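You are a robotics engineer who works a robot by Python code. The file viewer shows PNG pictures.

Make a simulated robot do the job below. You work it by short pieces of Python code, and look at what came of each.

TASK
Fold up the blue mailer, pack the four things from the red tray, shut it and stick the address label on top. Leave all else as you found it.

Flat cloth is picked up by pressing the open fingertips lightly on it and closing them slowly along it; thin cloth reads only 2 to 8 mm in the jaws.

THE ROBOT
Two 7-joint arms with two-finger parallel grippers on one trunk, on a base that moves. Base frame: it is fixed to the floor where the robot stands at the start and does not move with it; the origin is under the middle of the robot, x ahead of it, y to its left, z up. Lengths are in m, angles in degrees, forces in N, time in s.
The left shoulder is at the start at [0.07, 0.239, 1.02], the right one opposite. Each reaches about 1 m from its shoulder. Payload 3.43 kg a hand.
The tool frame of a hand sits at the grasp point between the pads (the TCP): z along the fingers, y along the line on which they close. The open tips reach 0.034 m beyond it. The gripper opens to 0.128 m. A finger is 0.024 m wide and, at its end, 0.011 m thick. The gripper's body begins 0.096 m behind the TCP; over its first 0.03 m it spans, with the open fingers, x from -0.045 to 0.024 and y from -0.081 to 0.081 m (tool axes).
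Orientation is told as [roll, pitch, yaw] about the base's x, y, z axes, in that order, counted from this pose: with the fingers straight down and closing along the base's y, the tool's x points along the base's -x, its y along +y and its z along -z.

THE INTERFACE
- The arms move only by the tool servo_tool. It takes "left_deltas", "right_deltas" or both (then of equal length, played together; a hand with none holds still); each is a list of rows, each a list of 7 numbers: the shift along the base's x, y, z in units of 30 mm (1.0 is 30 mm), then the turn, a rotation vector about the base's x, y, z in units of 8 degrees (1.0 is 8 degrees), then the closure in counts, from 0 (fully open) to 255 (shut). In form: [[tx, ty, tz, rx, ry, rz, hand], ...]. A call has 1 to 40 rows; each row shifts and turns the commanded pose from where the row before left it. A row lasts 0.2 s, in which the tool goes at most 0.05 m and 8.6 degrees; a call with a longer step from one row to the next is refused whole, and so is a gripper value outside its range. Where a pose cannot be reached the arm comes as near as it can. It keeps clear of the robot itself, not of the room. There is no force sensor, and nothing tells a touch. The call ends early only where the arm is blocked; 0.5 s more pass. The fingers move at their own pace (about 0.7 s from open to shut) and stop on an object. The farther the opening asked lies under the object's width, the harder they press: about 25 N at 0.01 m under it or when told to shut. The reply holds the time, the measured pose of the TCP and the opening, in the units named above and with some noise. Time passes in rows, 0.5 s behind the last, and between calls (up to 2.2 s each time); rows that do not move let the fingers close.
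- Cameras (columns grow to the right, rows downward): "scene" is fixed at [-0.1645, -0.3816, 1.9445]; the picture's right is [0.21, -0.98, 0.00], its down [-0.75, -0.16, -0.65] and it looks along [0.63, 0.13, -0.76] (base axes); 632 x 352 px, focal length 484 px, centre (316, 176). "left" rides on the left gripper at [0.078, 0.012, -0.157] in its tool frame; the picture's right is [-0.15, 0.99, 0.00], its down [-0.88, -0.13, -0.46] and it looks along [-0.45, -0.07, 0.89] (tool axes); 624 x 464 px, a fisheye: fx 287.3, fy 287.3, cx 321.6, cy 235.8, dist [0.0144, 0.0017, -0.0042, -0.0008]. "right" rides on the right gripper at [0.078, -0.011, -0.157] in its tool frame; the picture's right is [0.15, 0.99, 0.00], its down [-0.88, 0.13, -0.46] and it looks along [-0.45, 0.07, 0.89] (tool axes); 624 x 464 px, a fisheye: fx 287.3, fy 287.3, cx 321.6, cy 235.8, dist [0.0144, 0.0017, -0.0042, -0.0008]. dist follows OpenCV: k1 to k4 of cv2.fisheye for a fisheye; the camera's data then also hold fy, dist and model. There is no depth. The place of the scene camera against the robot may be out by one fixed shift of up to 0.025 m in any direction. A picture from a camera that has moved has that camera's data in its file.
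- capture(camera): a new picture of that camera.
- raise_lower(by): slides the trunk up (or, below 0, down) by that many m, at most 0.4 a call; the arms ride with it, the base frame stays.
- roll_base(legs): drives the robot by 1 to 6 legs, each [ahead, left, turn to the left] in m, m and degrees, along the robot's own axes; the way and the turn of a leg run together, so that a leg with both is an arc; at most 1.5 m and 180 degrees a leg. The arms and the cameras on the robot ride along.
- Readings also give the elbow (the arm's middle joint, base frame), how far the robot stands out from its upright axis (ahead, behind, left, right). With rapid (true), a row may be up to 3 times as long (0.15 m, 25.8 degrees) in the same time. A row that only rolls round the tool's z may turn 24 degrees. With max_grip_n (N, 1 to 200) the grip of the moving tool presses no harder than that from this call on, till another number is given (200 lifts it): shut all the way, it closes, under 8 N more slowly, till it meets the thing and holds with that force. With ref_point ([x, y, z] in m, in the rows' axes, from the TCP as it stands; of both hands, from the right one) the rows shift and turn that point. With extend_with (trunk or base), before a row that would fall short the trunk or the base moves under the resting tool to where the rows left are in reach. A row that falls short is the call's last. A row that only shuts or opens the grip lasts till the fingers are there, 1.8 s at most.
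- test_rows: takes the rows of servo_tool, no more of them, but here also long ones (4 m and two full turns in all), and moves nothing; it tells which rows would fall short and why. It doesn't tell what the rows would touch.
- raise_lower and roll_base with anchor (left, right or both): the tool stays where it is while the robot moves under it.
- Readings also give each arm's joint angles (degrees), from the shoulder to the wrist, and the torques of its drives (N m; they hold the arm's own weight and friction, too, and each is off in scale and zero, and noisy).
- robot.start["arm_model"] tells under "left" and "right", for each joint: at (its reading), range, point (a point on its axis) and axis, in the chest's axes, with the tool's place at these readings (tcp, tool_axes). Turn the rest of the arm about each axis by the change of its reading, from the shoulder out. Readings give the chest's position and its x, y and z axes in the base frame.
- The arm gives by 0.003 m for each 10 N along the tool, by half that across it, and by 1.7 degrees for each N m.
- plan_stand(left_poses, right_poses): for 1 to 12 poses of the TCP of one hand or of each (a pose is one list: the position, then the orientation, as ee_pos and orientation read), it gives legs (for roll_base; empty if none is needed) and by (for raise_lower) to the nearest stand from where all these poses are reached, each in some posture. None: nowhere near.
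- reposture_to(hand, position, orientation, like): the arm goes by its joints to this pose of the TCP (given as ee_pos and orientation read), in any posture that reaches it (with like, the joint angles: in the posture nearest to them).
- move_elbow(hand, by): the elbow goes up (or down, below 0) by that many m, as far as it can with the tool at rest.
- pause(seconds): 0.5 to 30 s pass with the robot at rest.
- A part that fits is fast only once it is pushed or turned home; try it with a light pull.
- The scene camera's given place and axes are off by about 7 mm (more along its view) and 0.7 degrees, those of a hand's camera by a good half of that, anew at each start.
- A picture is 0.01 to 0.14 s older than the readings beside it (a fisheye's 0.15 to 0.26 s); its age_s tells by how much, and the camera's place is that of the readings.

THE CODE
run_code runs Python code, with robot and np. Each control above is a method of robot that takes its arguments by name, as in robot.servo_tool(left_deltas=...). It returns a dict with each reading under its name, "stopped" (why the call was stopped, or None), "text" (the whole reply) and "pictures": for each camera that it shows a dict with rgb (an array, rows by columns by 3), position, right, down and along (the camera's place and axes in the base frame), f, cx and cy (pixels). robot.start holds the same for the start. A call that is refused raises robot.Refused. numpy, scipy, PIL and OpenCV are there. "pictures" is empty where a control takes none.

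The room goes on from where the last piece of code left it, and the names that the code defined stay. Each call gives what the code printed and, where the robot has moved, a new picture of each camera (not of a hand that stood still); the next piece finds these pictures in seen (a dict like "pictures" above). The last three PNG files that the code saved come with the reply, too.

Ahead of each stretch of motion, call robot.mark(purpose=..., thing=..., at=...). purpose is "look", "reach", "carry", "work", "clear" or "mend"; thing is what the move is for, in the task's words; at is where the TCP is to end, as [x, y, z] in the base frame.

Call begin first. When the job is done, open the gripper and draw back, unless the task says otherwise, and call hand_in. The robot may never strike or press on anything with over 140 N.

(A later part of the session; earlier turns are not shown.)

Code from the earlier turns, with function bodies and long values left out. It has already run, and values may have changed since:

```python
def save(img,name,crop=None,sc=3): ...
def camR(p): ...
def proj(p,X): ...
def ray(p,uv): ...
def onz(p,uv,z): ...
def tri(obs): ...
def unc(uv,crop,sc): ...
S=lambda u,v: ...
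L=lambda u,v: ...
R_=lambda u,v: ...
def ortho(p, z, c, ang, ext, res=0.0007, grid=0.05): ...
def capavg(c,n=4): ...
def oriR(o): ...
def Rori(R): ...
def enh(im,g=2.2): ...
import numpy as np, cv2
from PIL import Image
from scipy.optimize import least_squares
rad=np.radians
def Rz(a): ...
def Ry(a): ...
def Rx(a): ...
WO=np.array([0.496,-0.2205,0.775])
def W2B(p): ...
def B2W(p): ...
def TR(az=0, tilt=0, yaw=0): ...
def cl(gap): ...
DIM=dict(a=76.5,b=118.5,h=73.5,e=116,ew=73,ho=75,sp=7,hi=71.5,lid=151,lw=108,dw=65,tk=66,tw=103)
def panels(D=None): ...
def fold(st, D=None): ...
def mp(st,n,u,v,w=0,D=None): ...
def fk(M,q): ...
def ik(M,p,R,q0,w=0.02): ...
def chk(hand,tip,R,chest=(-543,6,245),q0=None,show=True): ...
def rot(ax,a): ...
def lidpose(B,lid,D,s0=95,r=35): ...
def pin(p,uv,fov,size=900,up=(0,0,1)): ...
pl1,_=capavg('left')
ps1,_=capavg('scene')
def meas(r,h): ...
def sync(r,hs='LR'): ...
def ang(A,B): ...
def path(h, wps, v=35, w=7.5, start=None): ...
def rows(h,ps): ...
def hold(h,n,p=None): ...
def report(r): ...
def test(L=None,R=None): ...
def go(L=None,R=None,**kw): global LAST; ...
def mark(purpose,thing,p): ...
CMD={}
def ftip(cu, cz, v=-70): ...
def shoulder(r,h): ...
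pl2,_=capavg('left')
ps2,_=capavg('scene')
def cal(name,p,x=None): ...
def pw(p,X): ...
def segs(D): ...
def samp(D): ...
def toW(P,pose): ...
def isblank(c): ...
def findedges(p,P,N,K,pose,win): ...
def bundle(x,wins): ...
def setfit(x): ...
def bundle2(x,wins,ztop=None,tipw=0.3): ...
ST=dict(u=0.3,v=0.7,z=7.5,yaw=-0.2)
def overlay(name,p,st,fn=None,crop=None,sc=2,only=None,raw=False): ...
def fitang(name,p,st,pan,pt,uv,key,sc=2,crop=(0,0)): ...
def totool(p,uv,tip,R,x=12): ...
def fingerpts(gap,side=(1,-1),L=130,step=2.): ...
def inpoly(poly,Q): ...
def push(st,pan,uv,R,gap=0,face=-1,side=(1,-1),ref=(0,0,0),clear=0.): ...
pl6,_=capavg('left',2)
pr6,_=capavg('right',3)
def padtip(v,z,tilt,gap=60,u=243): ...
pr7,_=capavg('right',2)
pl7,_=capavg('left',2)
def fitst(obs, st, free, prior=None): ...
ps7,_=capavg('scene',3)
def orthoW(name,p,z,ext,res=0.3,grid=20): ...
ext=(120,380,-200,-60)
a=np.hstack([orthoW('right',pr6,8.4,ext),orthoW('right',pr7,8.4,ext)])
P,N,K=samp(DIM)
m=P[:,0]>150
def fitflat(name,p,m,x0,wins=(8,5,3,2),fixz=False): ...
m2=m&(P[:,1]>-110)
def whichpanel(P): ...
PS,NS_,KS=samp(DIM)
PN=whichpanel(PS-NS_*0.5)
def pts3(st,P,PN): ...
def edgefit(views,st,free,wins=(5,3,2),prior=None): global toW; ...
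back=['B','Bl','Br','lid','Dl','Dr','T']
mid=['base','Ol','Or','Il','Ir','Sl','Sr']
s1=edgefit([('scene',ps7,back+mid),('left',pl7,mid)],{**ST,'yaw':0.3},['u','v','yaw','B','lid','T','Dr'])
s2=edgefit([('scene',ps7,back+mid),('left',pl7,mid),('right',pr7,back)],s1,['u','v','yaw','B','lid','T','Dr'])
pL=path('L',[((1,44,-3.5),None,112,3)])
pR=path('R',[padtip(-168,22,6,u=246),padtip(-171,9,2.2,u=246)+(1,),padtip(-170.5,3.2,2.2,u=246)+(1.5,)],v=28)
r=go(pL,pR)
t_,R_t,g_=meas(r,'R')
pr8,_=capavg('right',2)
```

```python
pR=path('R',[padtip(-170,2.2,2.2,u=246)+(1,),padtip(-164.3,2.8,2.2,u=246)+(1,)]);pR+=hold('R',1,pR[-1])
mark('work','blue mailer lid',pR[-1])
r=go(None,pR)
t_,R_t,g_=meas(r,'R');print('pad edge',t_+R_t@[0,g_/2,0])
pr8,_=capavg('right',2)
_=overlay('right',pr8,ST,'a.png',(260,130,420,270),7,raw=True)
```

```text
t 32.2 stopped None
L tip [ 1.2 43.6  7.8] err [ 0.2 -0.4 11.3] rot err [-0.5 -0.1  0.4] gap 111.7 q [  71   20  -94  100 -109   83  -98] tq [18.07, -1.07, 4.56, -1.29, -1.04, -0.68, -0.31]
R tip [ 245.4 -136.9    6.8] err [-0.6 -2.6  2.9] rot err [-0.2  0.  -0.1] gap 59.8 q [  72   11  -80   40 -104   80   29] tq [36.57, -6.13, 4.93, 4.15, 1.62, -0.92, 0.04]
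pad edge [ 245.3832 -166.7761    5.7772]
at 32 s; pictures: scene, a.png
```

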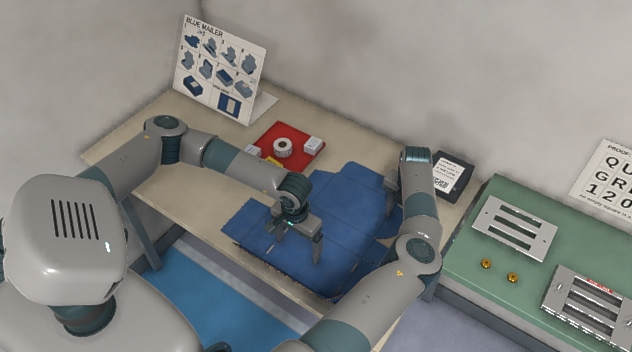

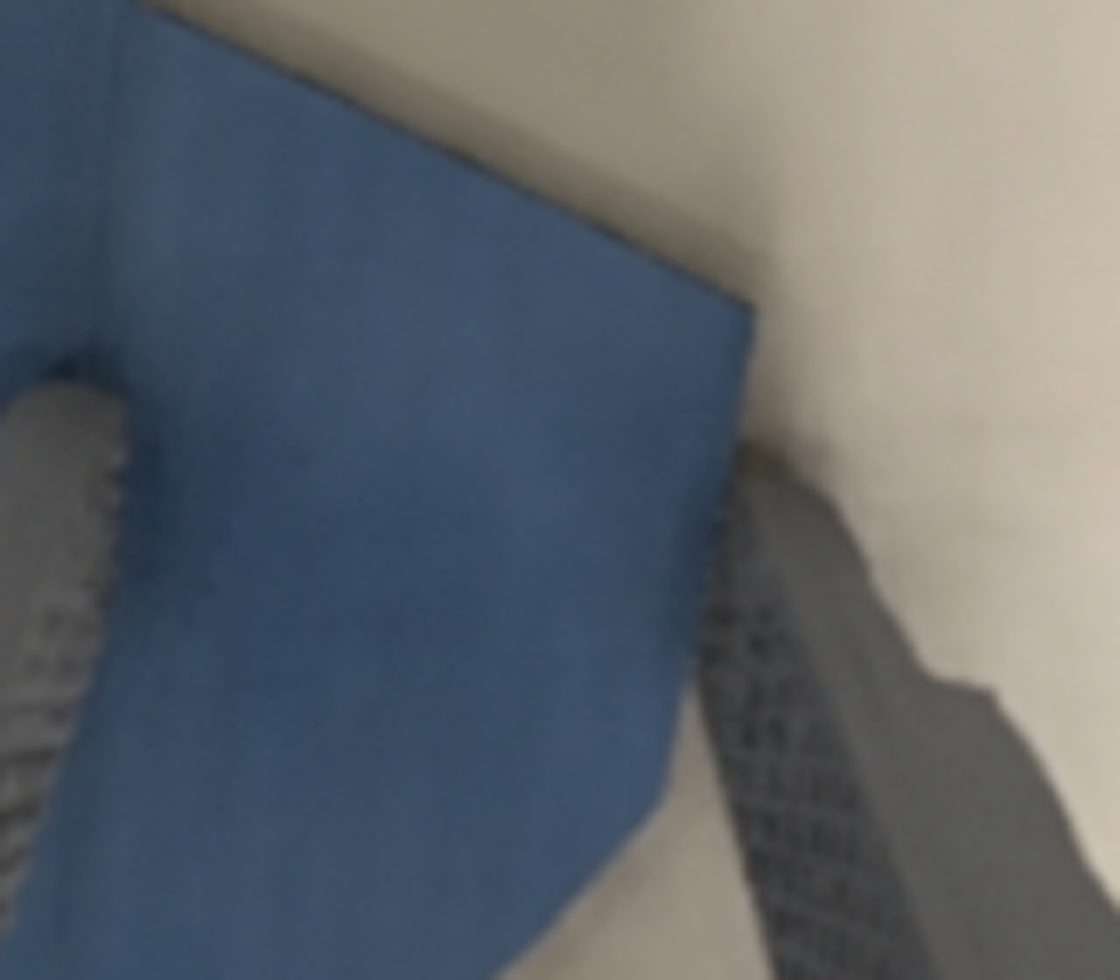

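```python
w=[padtip(-102.9-(64.2-pl_)*np.cos(rad(a)),5.0+(64.2-pl_)*np.sin(rad(a)),2.2+tl,u=246)+(n,) for a,pl_,tl,n in [(2,4.5,0,1),(10,5.5,1,1),(22,7,4,1),(36,8.5,9,1),(50,10,15,1),(62,11,21,1)]]
pR=path('R',w)
mark('work','blue mailer lid',pR[-1])
r=go(None,pR)
t_,R_t,g_=meas(r,'R');print('pad edge',t_+R_t@[0,g_/2,0])
pr9,_=capavg('right',2);ps9,_=capavg('scene',2)
_=overlay('right',pr9,{**ST,'Dr':55},'a.png',(150,80,450,320),4,raw=True)
_=overlay('scene',ps9,{**ST,'yaw':0.5},'b.png',(300,140,460,300),7,only=['Dr','T'])
```

```text
t 34.7 stopped None
L tip [ 0.3 44.3  8.1] err [-0.7  0.3 11.6] rot err [-0.5 -0.1  0.5] gap 111.7 q [  71   20  -94  100 -109   83  -98] tq [18.42, -1.54, 4.35, -1.42, -0.94, -0.35, -0.35]
R tip [244.9 -98.8  63.7] err [-1.1  1.5 -0.1] rot err [ 0.1 -0.3  0.1] gap 59.7 q [ 71  18 -69  47 -92  78  24] tq [39.71, 1.08, 7.33, 3.52, 0.66, -0.51, -0.15]
pad edge [ 245.007  -126.2077   51.8664]
at 35 s; pictures: scene, right, a.png, b.png
```

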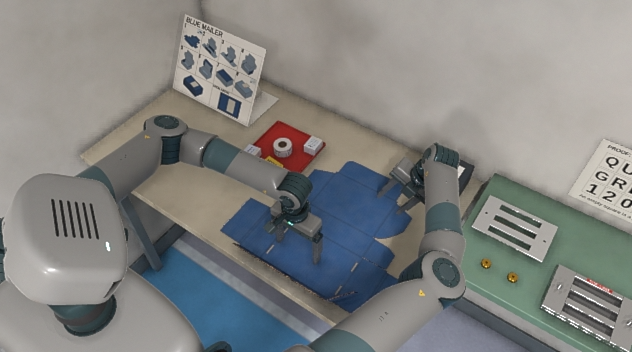

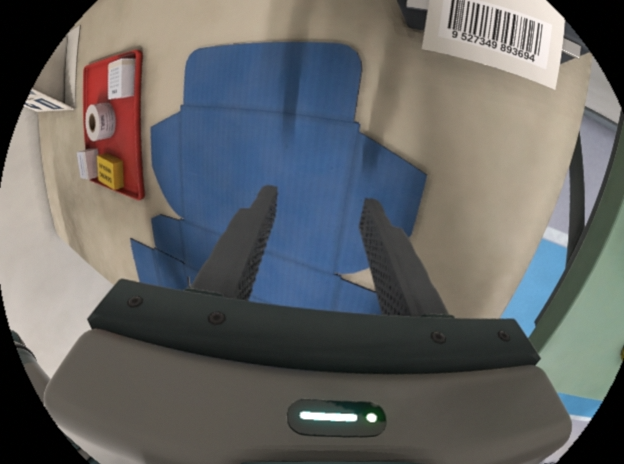

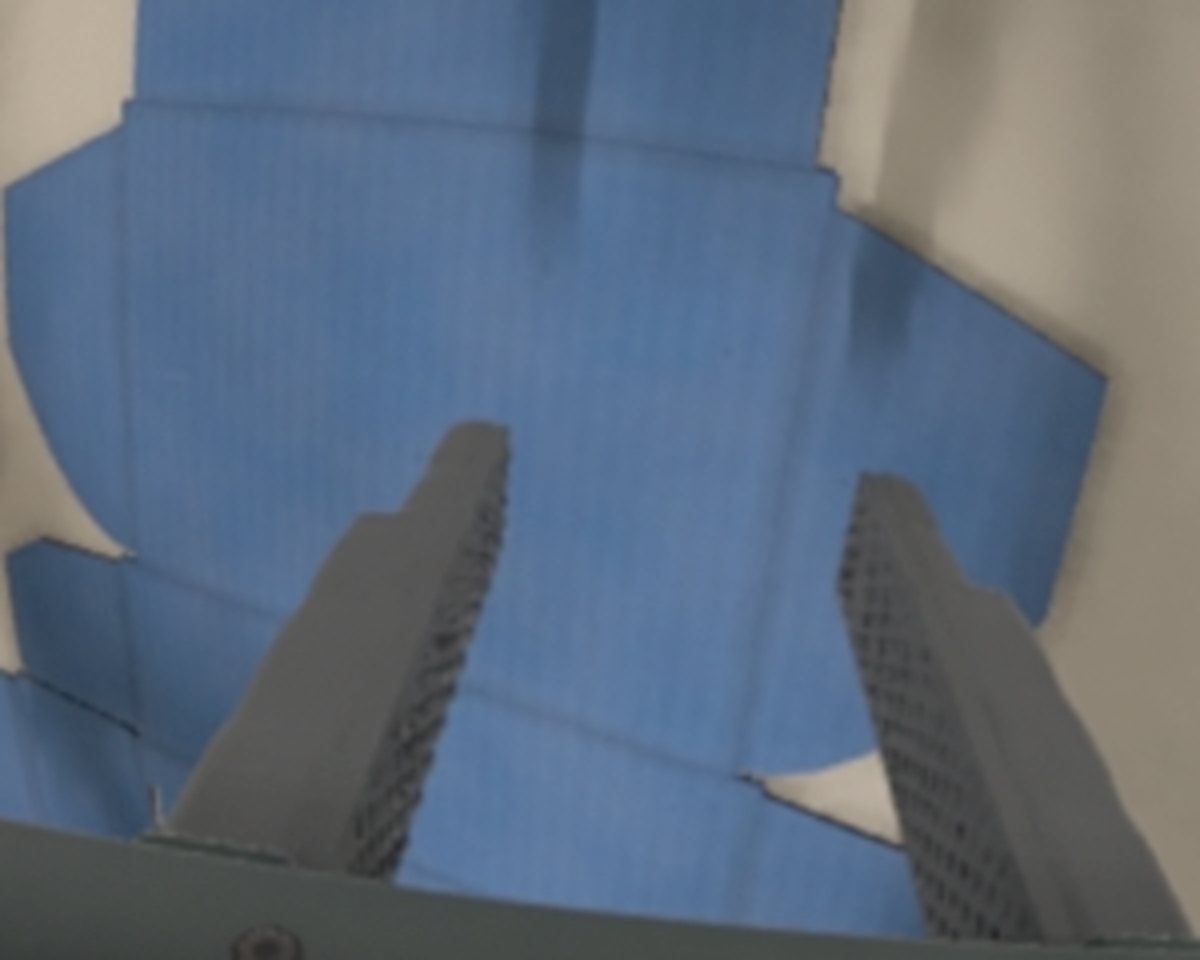

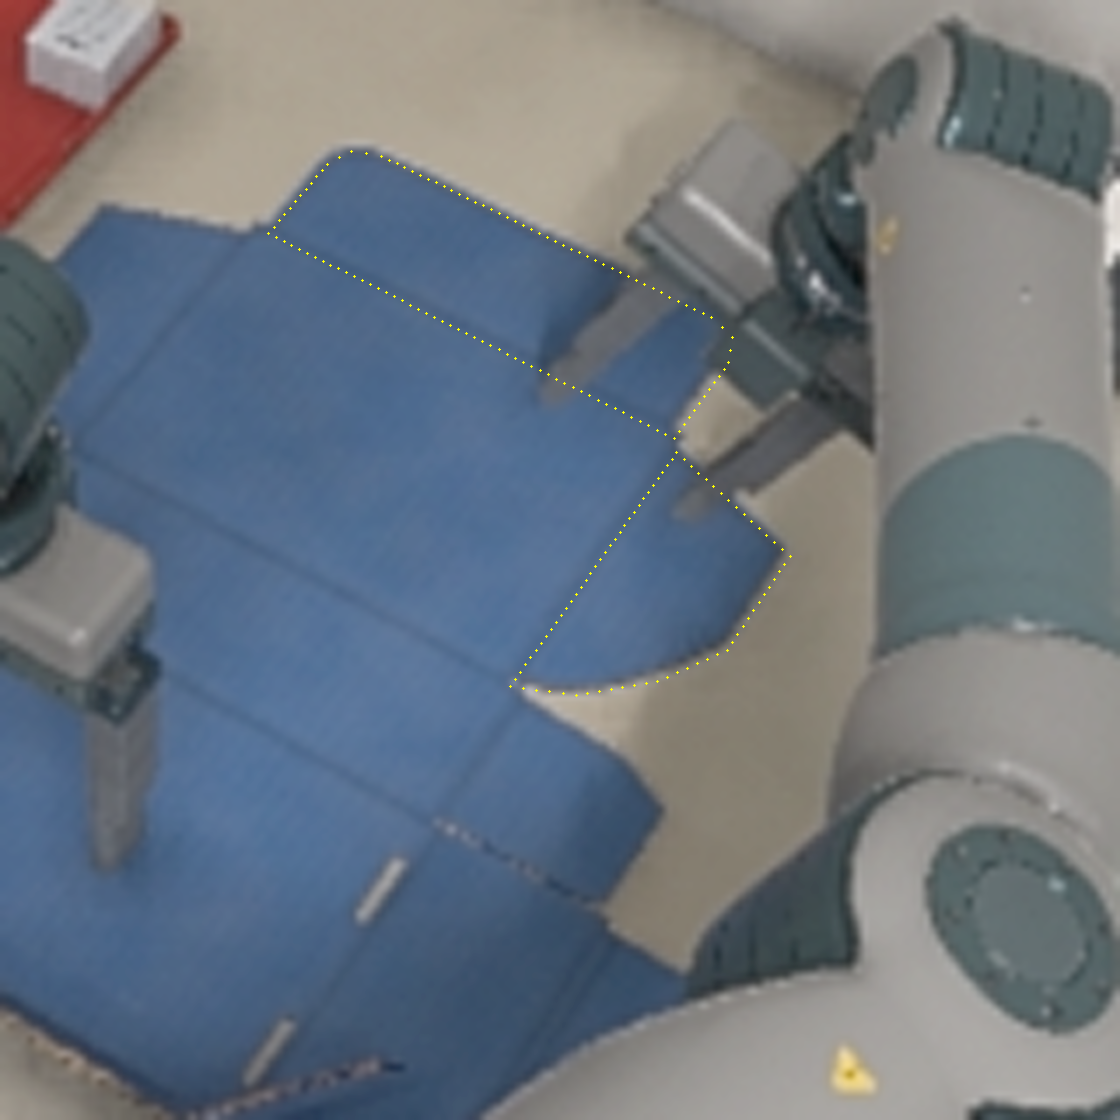

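```python
keep=~((KS=='c')&(np.abs(PS[:,0]+DIM['a'])<0.5))
PS,NS_,KS,PN=PS[keep],NS_[keep],KS[keep],PN[keep]
pl9,_=capavg('left',3)
ST.update(z=6.9)
sA=edgefit([('left',pl9,mid)],{**ST,'yaw':0.8},['u','v','yaw'])
sB=edgefit([('scene',ps9,back+mid)],sA,['u','v','yaw'])
sC=edgefit([('right',pr8,back)],sB,['u','v','yaw'])
sD=edgefit([('scene',ps9,back+mid),('left',pl9,mid)],sA,['u','v','yaw'])
_=overlay('left',pl9,sD,'a.png')
# bench corner and label corners
print('bench corner',[B2W(x) if i==0 else x for i,x in enumerate(tri([(cal('scene',ps1),(437,257)),(cal('left',pl1),(174,285))]))])
save(ps1['rgb'],'b.png',(400,130,520,310),6);save(pl1['rgb'],'c.png',(100,250,220,370),8)
```

```text
{'u': 4.13, 'v': -0.04, 'yaw': 1.09} [97] 0.22299621463279634
{'u': 3.17, 'v': 0.86, 'yaw': 1.01} [255] 0.08136998688944208
{'u': 1.32, 'v': 4.25, 'yaw': 0.72} [136] 0.38773192058028527
{'u': 3.91, 'v': 0.31, 'yaw': 1.08} [253, 97] 0.18188001358941536
bench corner [array([ 157.1422, -287.7255,   55.2898]), [array([-1.6,  3.4]), array([0.8, 5.5])]]
at 35 s; pictures: a.png, b.png, c.png
```

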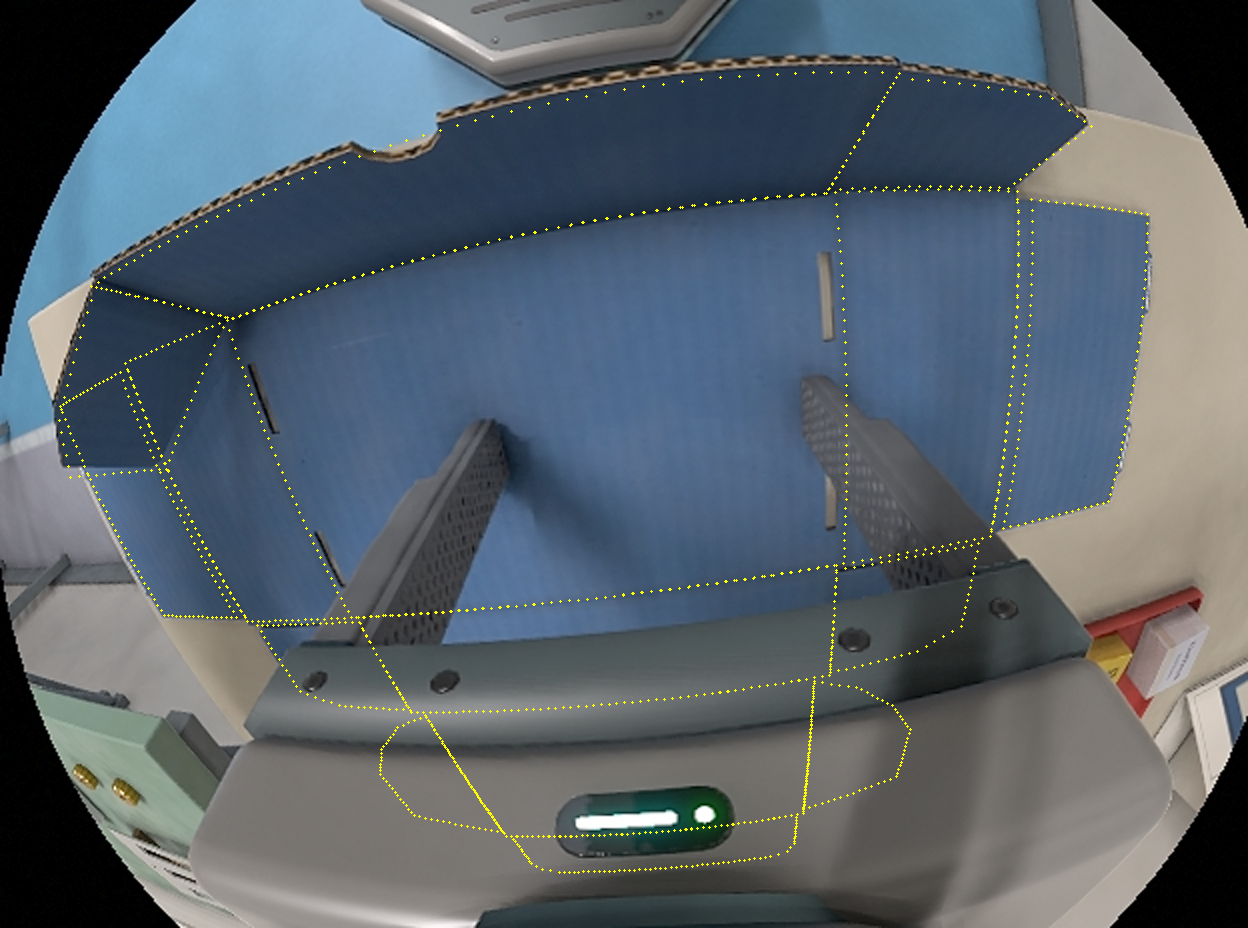

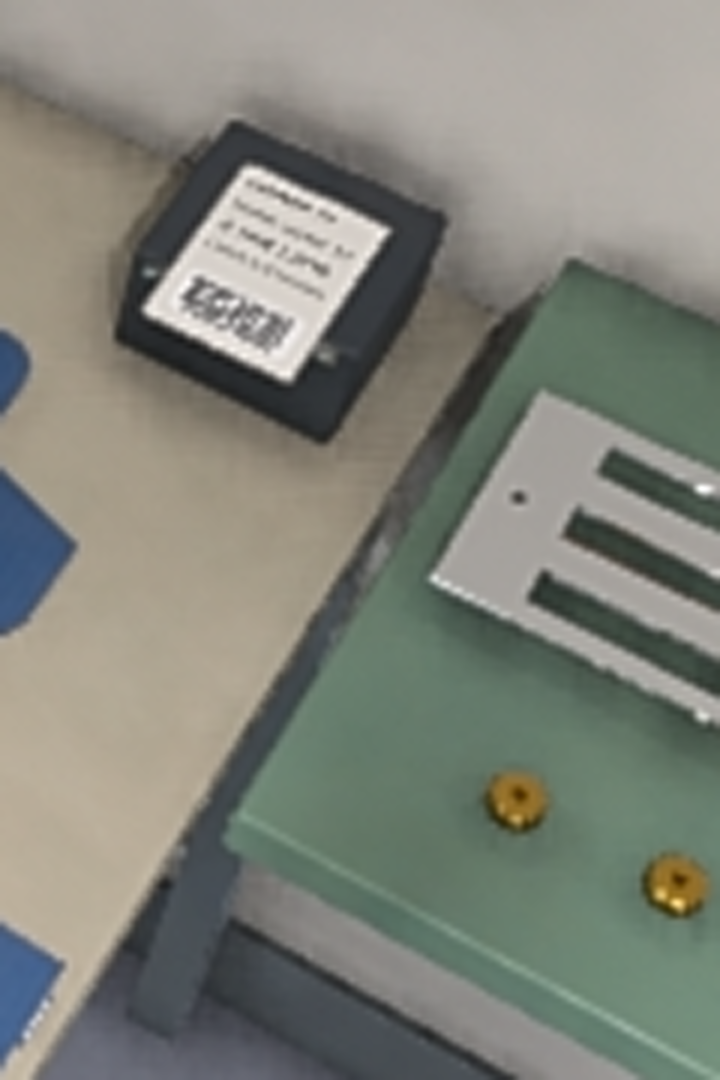

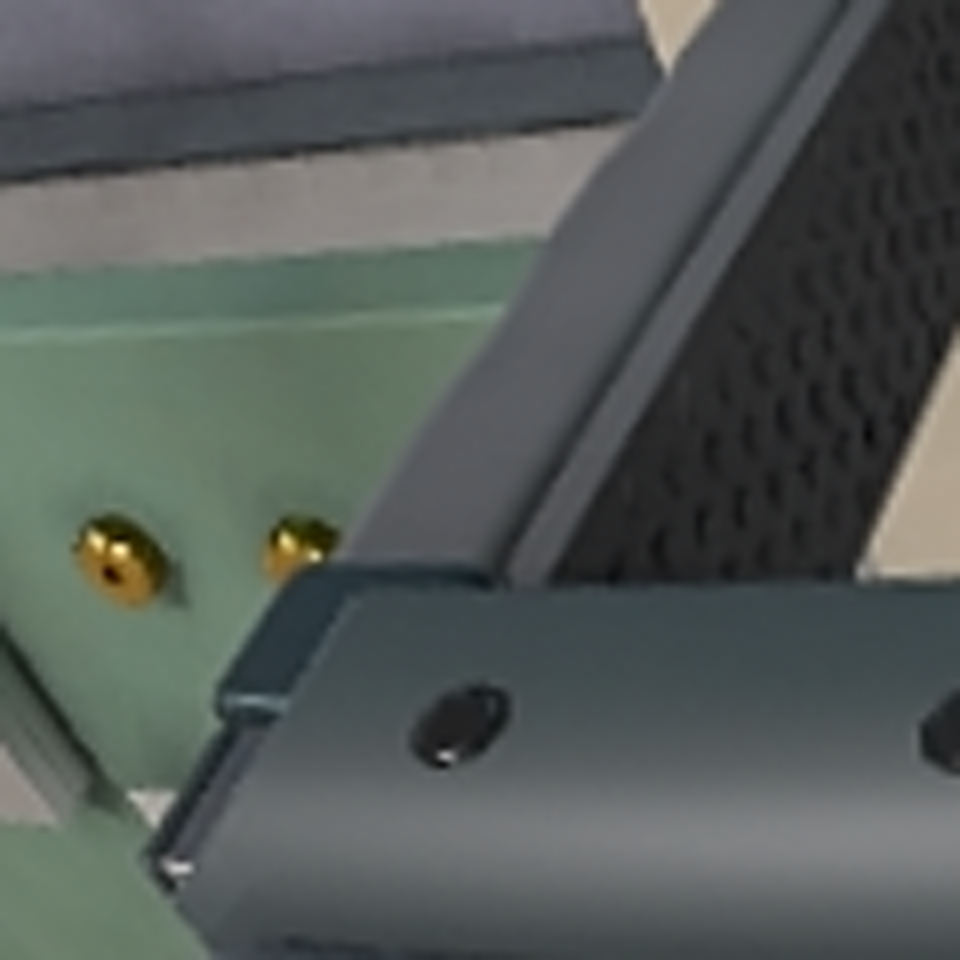

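```python
def triW(obs):
    X,e=tri([(cal(n,p),uv) for n,p,uv in obs]); print(np.round(B2W(X),1),np.array(e).tolist()); return B2W(X)
cs=(400,130)
triW([('scene',ps1,unc((517,795),cs,6)),('left',pl1,unc((302,560),(100,250),8)),('right',pr6,(591,307))])
triW([('scene',ps1,unc((677,879),cs,6)),('left',pl1,unc((112,570),(100,250),8))])
triW([('scene',ps1,unc((230,820),cs,6)),('left',pl2,(99,363))])
LBL=[triW([('scene',ps1,unc((142,309),cs,6)),('right',pr9,(422,50)),('right',pr6,(354,11))]),triW([('scene',ps1,unc((290,383),cs,6)),('right',pr9,(556,89)),('right',pr6,(511,57))])]
```

```text
[ 212.4 -398.4   72.5] [[-0.0, 0.8], [0.7, 0.9], [0.1, 0.7]]
[ 211.7 -467.5   76.2] [[-0.0, 0.1], [0.0, 0.2]]
[ 165.2 -297.1   28.1] [[0.2, -1.1], [-0.8, -2.0]]
[ 355.2 -147.1   84.5] [[-0.2, -0.1], [1.4, -1.3], [-0.1, 1.9]]
[ 357.7 -223.6   78.6] [[-0.4, 0.1], [2.5, -1.0], [-0.7, 0.5]]
at 35 s; pictures: none, as the robot has not moved
```

```python
ST.update(u=3.5,v=0.4,yaw=1.05,F=65,Fr=48)
def onpanel(st,pan,uv,zdir,ysign):
    # tool pose with the pads flat on a panel: tip centre at uv, fingers along zdir (flat coords), tool y = ysign*panel normal
    R,t=fold(st)[1][pan]; z=np.array([zdir[0],zdir[1],0.]);z/=np.linalg.norm(z);y=np.array([0,0,ysign*1.]);x=np.cross(y,z)
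    return R@np.array([uv[0],uv[1],0.])+t, R@np.c_[x,y,z]
tL,RL=onpanel(ST,'F',(-76.4-28,-40),(1,0),-1); print(tL,RL,ang(RL,TR(1,25,91)))
pL=path('L',[((0,43,45),TR(0,2,12),100),((-55,5,104),TR(0,12,55),55),(tL-66*RL[:,2],RL,34),(tL,RL,30,3)],v=35,w=8.3)
RP=TR(90,60,-180)
pR=path('R',[((230,-150,115),TR(90,42,-180),45),((215,-205,135),RP,32)],v=25)
test(pL,pR)
```

```text
[-83.9839 -41.2101  32.2792] [[ 0.0183 -0.9062  0.4225]
 [-0.9998 -0.0166  0.0077]
 [ 0.     -0.4226 -0.9063]] 0.05000000000000281
15 rows: every row is in reach
at 35 s; pictures: scene
```

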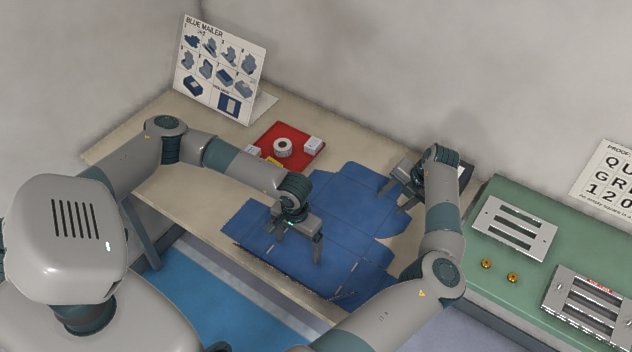

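```python
mark('reach','blue mailer front wall',pL[-1])
r=go(pL,pR)
pl10,_=capavg('left',2)
_=overlay('left',pl10,ST,'a.png')
```

```text
t 38.9 stopped None
L tip [-85.2 -40.2  33.8] err [-1.2  1.   1.5] rot err [ 0.  -0.1  0. ] gap 29.9 q [  77    5 -110  122 -134   93   34] tq [23.57, -3.08, 9.5, 1.26, -0.78, 0.17, -0.03]
R tip [ 213.2 -204.1  138.1] err [-1.8  0.9  3.1] rot err [-0.1 -0.1 -0. ] gap 31.8 q [ 61  32 -48  45 -64  85   1] tq [35.77, 7.7, 5.86, 5.82, 1.39, -0.28, -0.1]
at 39 s; pictures: scene, right, left, a.png
```

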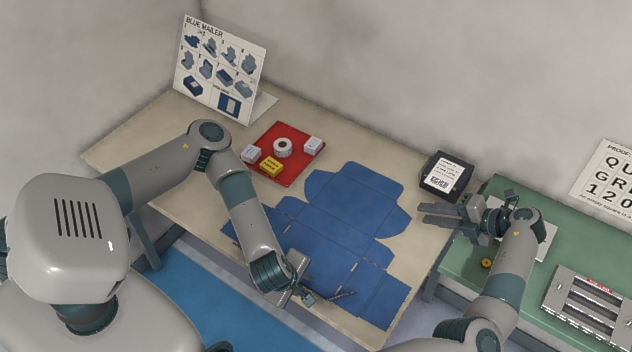

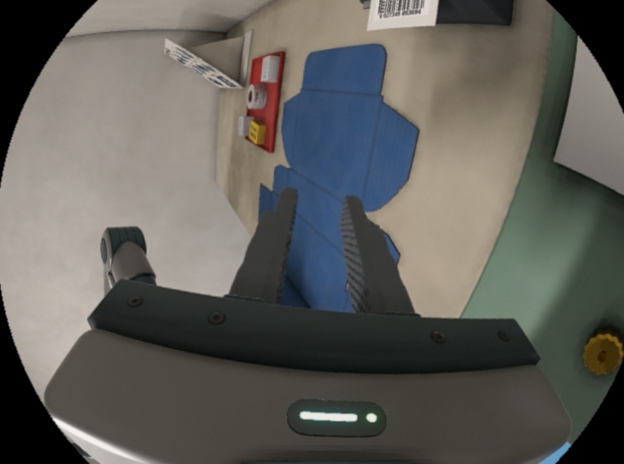

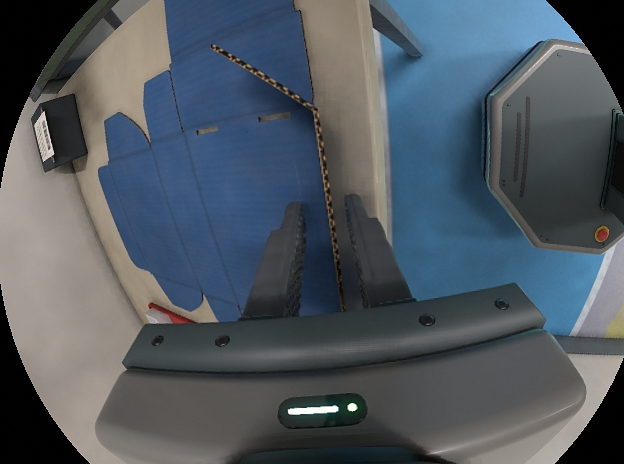

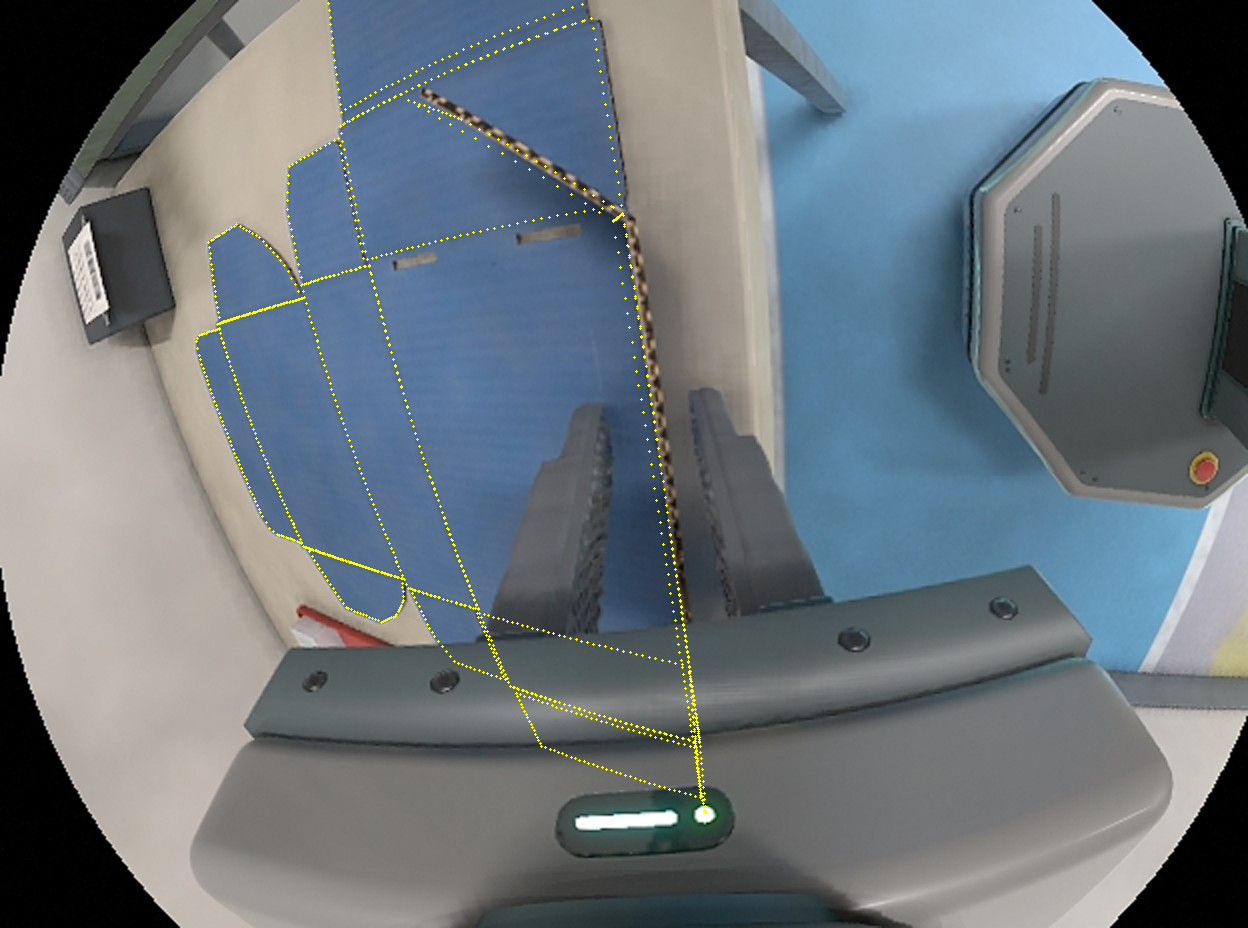

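```python
mark('work','blue mailer front wall',CMD['L'])
r=go(path('L',[(None,None,0,1)]))
def xform(p,R,c,d=(0,0,0)): c=np.array(c,float); return (c+R@(p[0]-c)+d,R@p[1],p[2])
L0=list(CMD['L'])
w=[xform(L0,Rx(-14*f),(0,187,5.5),np.array([-30*f,0,2*f**.5])) for f in (.33,.66,1)]
pL=path('L',w,v=15)
mark('carry','blue mailer',pL[-1])
r=go(pL)
ST0=dict(ST)
c_=np.array([0,187,5.5]);b_=c_+Rx(-14)@(np.array([ST['u'],ST['v'],ST['z']])-c_)+[-30,0,2]
STr={**ST,'u':b_[0],'v':b_[1],'z':b_[2],'roll':-14}
pr11,_=capavg('right',2);ps11,_=capavg('scene',2);pl11,_=capavg('left',2)
_=overlay('right',pr11,STr,'a.png');_=overlay('scene',ps11,STr,'b.png',(200,130,480,352),4)
```

```text
t 39.4 stopped None
L tip [-84.8 -40.3  34. ] err [-0.8  0.9  1.7] rot err [-0. -0. -0.] gap 2.4 q [  77    5 -110  122 -134   93   33] tq [23.32, -3.27, 9.5, 1.69, -0.79, 0.17, -0.04]
R tip [ 213.3 -204.   138.2] err [-1.7  1.   3.2] rot err [ 0.2 -0.3  0. ] gap 31.8 q [ 61  32 -48  45 -64  85   1] tq [36.13, 6.66, 5.98, 6.06, 1.38, -0.31, -0.07]
t 41.7 stopped None
L tip [-114.7  -26.8   89.9] err [-0.7  1.1  1.2] rot err [ 0.2 -0.1  0.1] gap 2.4 q [  78   14 -106  137 -140   91   40] tq [21.83, -1.85, 8.77, 1.96, -1.07, -0.17, 0.07]
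R tip [ 213.3 -204.   138.2] err [-1.7  1.   3.2] rot err [ 0.2 -0.3  0. ] gap 31.8 q [ 61  32 -48  44 -64  85   1] tq [36.8, 6.99, 5.7, 5.94, 1.34, -0.27, -0.06]
at 42 s; pictures: scene, left, a.png, b.png
```

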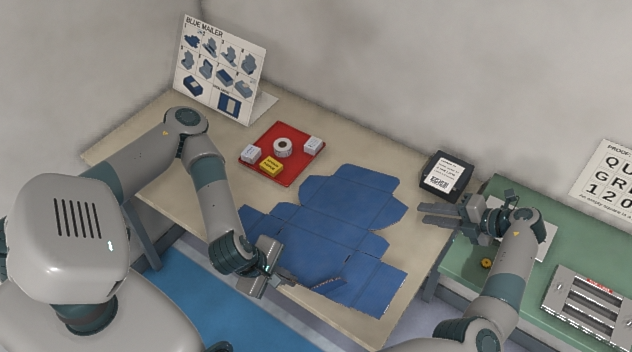

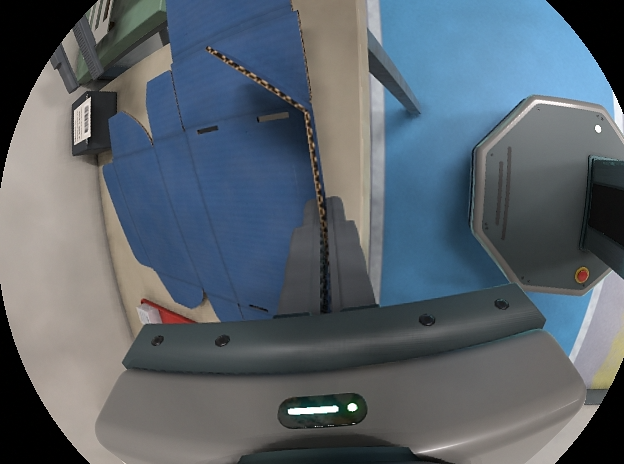

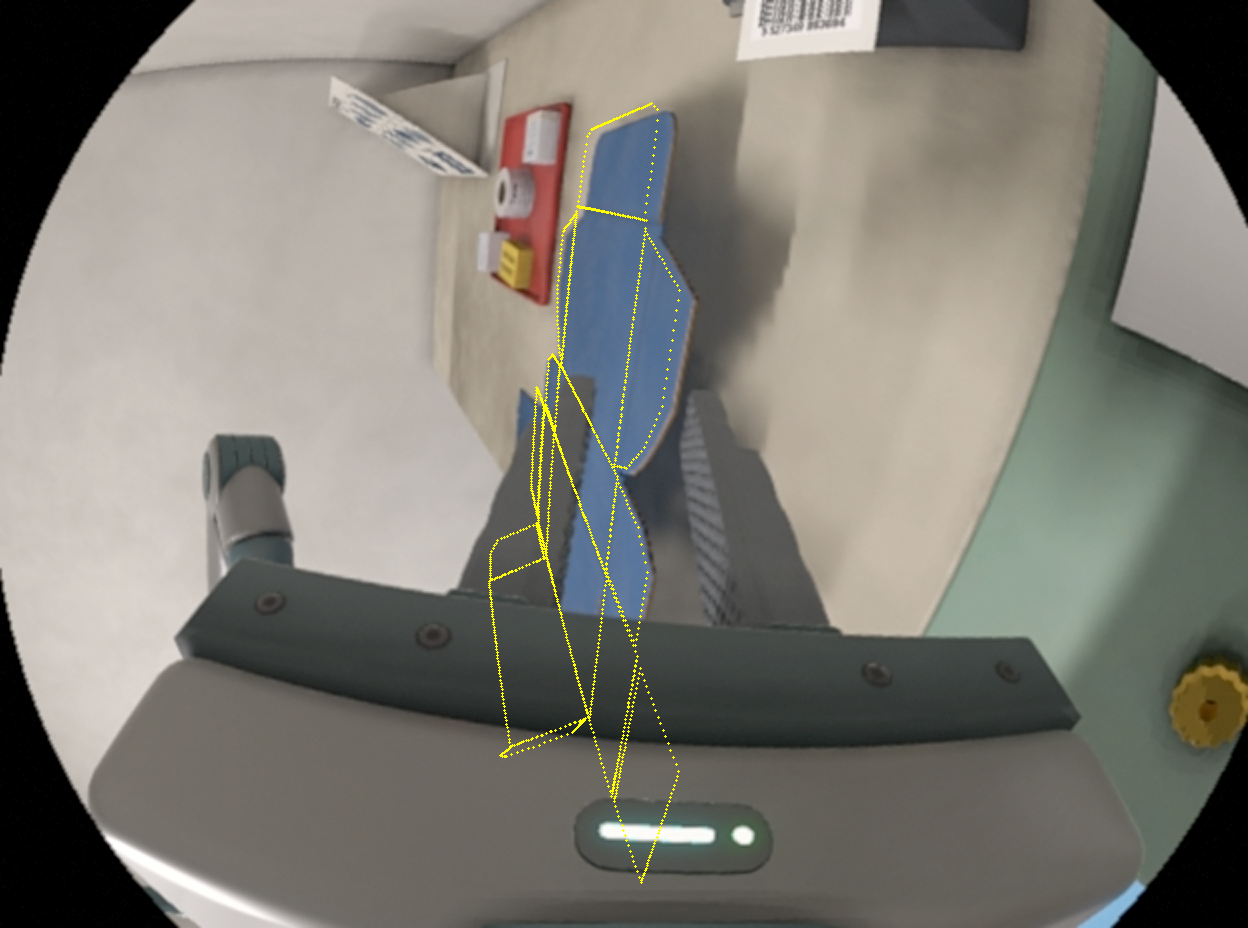

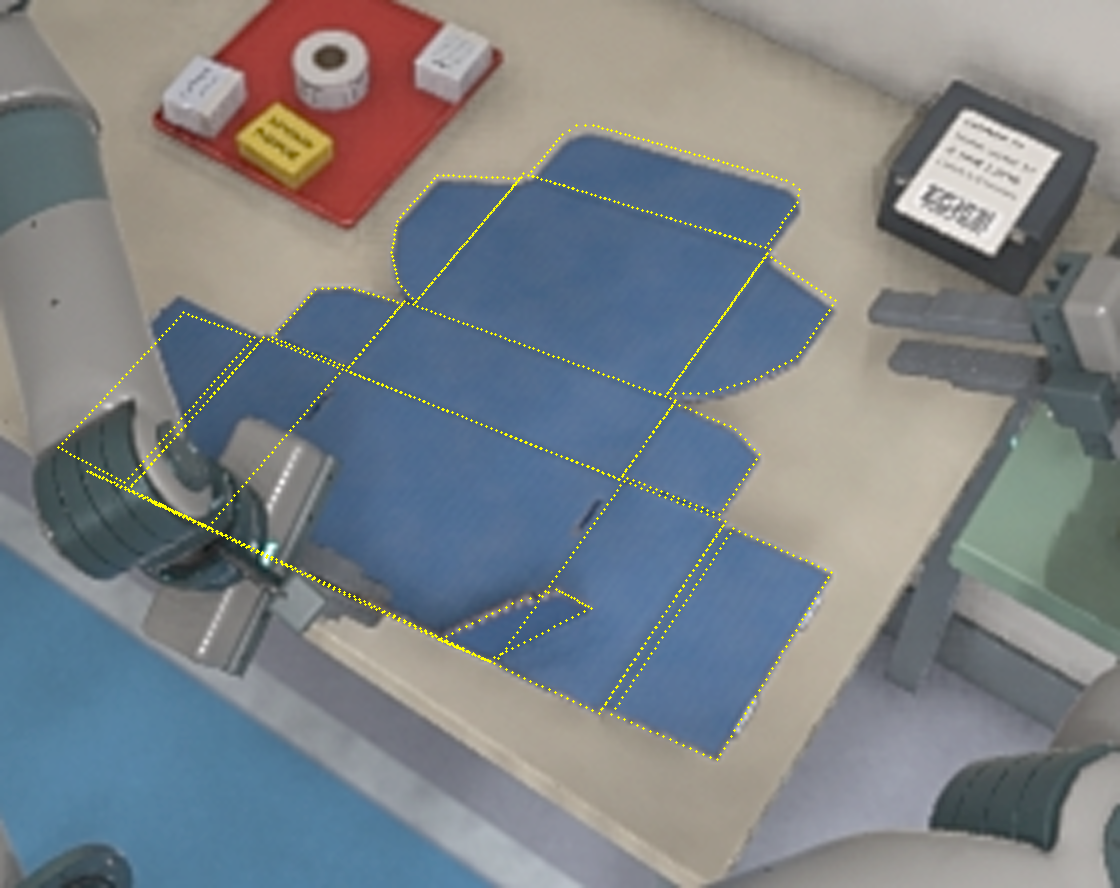

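```python
s1=edgefit([('scene',ps11,back+['base','Or','Ir','Sr']),('left',pl11,back+['base','Or','Ir','Sr']),('right',pr11,back)],{**STr,'B':-2},['u','v','z','yaw','pitch','B','lid','T','Dr'],wins=(9,6,4,2),prior={'Dr':(0,1),'z':(STr['z']+1,1),'pitch':(0,1)})
_=overlay('right',pr11,s1,'a.png',(200,30,420,330),3);_=overlay('left',pl11,s1,'b.png')
print(fold(s1)[0]['Dr'])
triW([('scene',ps11,unc((834,304),(200,130),4)),('right',pr11,unc((696,296),(0,0),2))])
```

```text
{'u': -28.07, 'v': 5.95, 'z': 54.95, 'yaw': 0.38, 'pitch': 2.17, 'B': 0.82, 'lid': -0.31, 'T': -0.51, 'Dr': 0.17} [303, 271, 151] 0.4962149540383909
[[ 125.5712  -96.3765   76.039 ]
 [ 136.9423 -119.5477   81.5884]
 [ 161.3072 -142.6047   86.7578]
 [ 190.5472 -158.0283   89.8661]
 [ 245.9364 -157.5416   88.2462]
 [ 265.9208  -95.1433   71.9343]]
[ 247.5 -155.6   88.8] [[0.1, 0.8], [-1.7, -1.9]]
at 42 s; pictures: a.png, b.png
```

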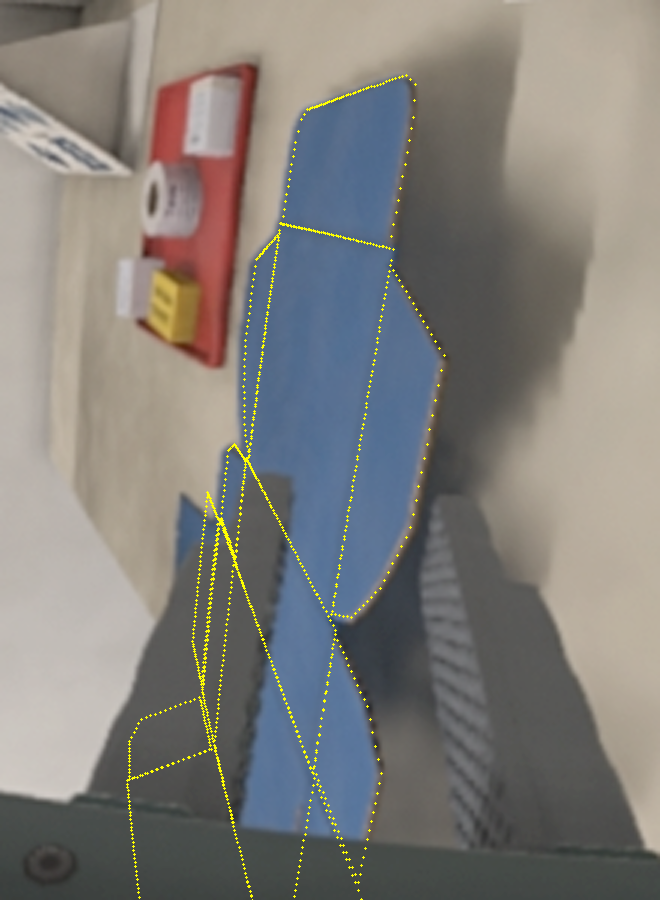

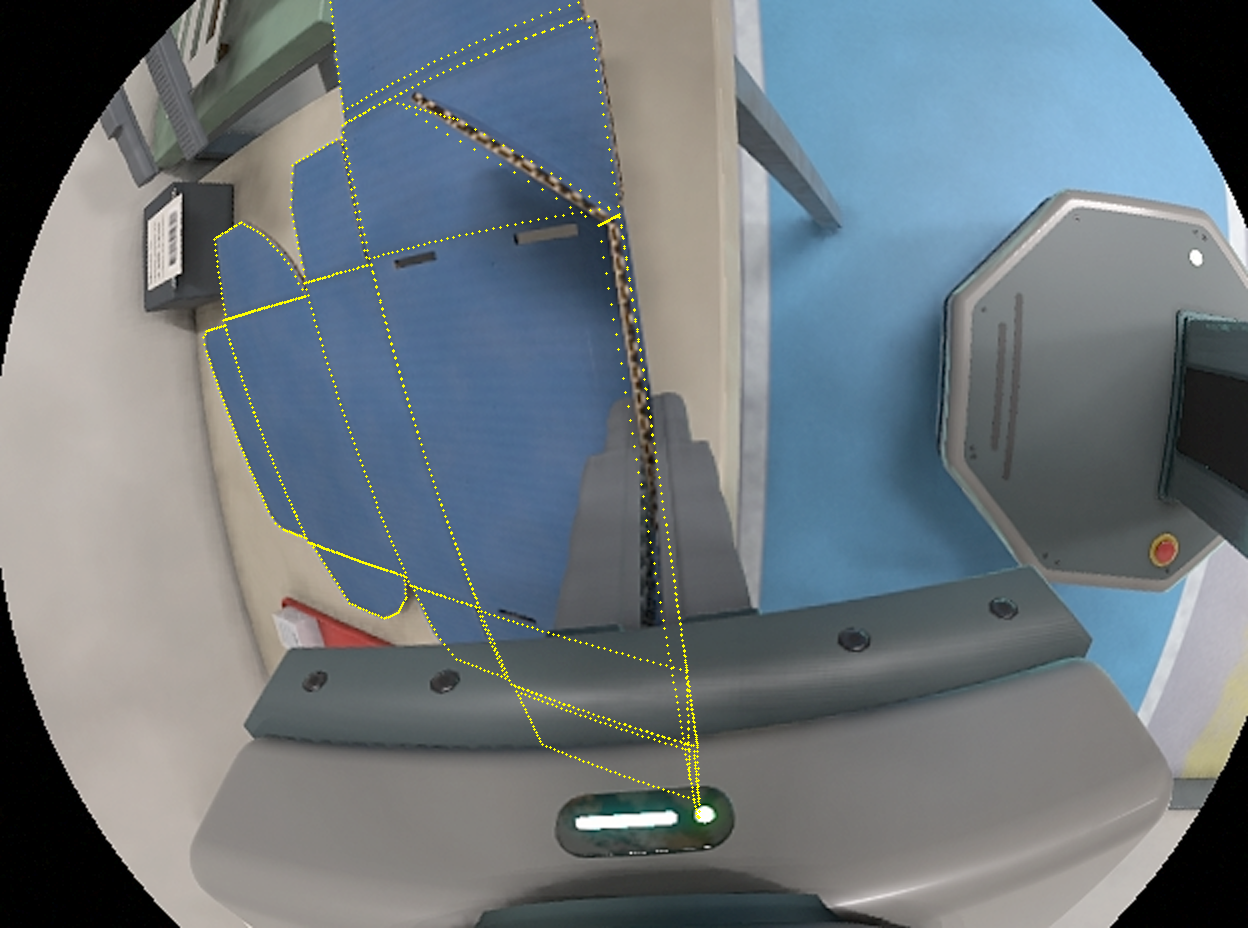

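```python
SP={**s1,'Dr':16}
tR,RR=onpanel(SP,'Dr',(149.1+62,-106.8-22),(0,1),-1); print(tR,ang(RR,RP))
pR=path('R',[(tR-58*RR[:,2]+[0,0,-9],RR,40),(tR+[0,0,-7],RR,40,3)],v=25)
pR+=path('R',[(tR+[0,0,-1],RR,0,3)],start=pR[-1])
test(None,pR)
mark('reach','blue mailer lid',pR[-1])
r=go(None,pR)
pr12,_=capavg('right',2);ps12,_=capavg('scene',2);pl12,_=capavg('left',2)
s2=edgefit([('scene',ps12,back+['base','Or','Ir','Sr']),('left',pl12,back+['base','Or','Ir','Sr'])],SP,['u','v','z','yaw','pitch','B','lid','T','Dr'],wins=(6,4,2),prior={'Dr':(16,1),'z':(STr['z']+1,1),'pitch':(0,1)})
_=overlay('right',pr12,s2,'a.png',(200,30,420,330),3);_=overlay('left',pl12,s2,'b.png')
```

```text
[ 185.0747 -114.9312   85.3205] 1.7491399302901691
9 rows: every row is in reach
t 43.9 stopped None
L tip [-115.   -26.6   89.9] err [-1.   1.3  1.2] rot err [-0.2  0.   0.1] gap 2.4 q [  78   14 -106  137 -141   91   40] tq [22.02, -3.06, 9.42, 1.27, -0.98, -0.03, 0.02]
R tip [ 184.4 -114.4   85.5] err [-0.7  0.5  1.1] rot err [0.3 0.1 0.1] gap 2.3 q [ 54  29 -50  55 -66  76   7] tq [34.11, 5.08, 6.8, 5.92, 1.3, 0.09, -0.08]
{'u': -26.84, 'v': 7.44, 'z': 54.62, 'yaw': 0.78, 'pitch': 0.85, 'B': -1.31, 'lid': 0.5, 'T': -0.11, 'Dr': 16.17} [291, 265] 0.1550724337640137
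at 44 s; pictures: scene, right, a.png, b.png
```

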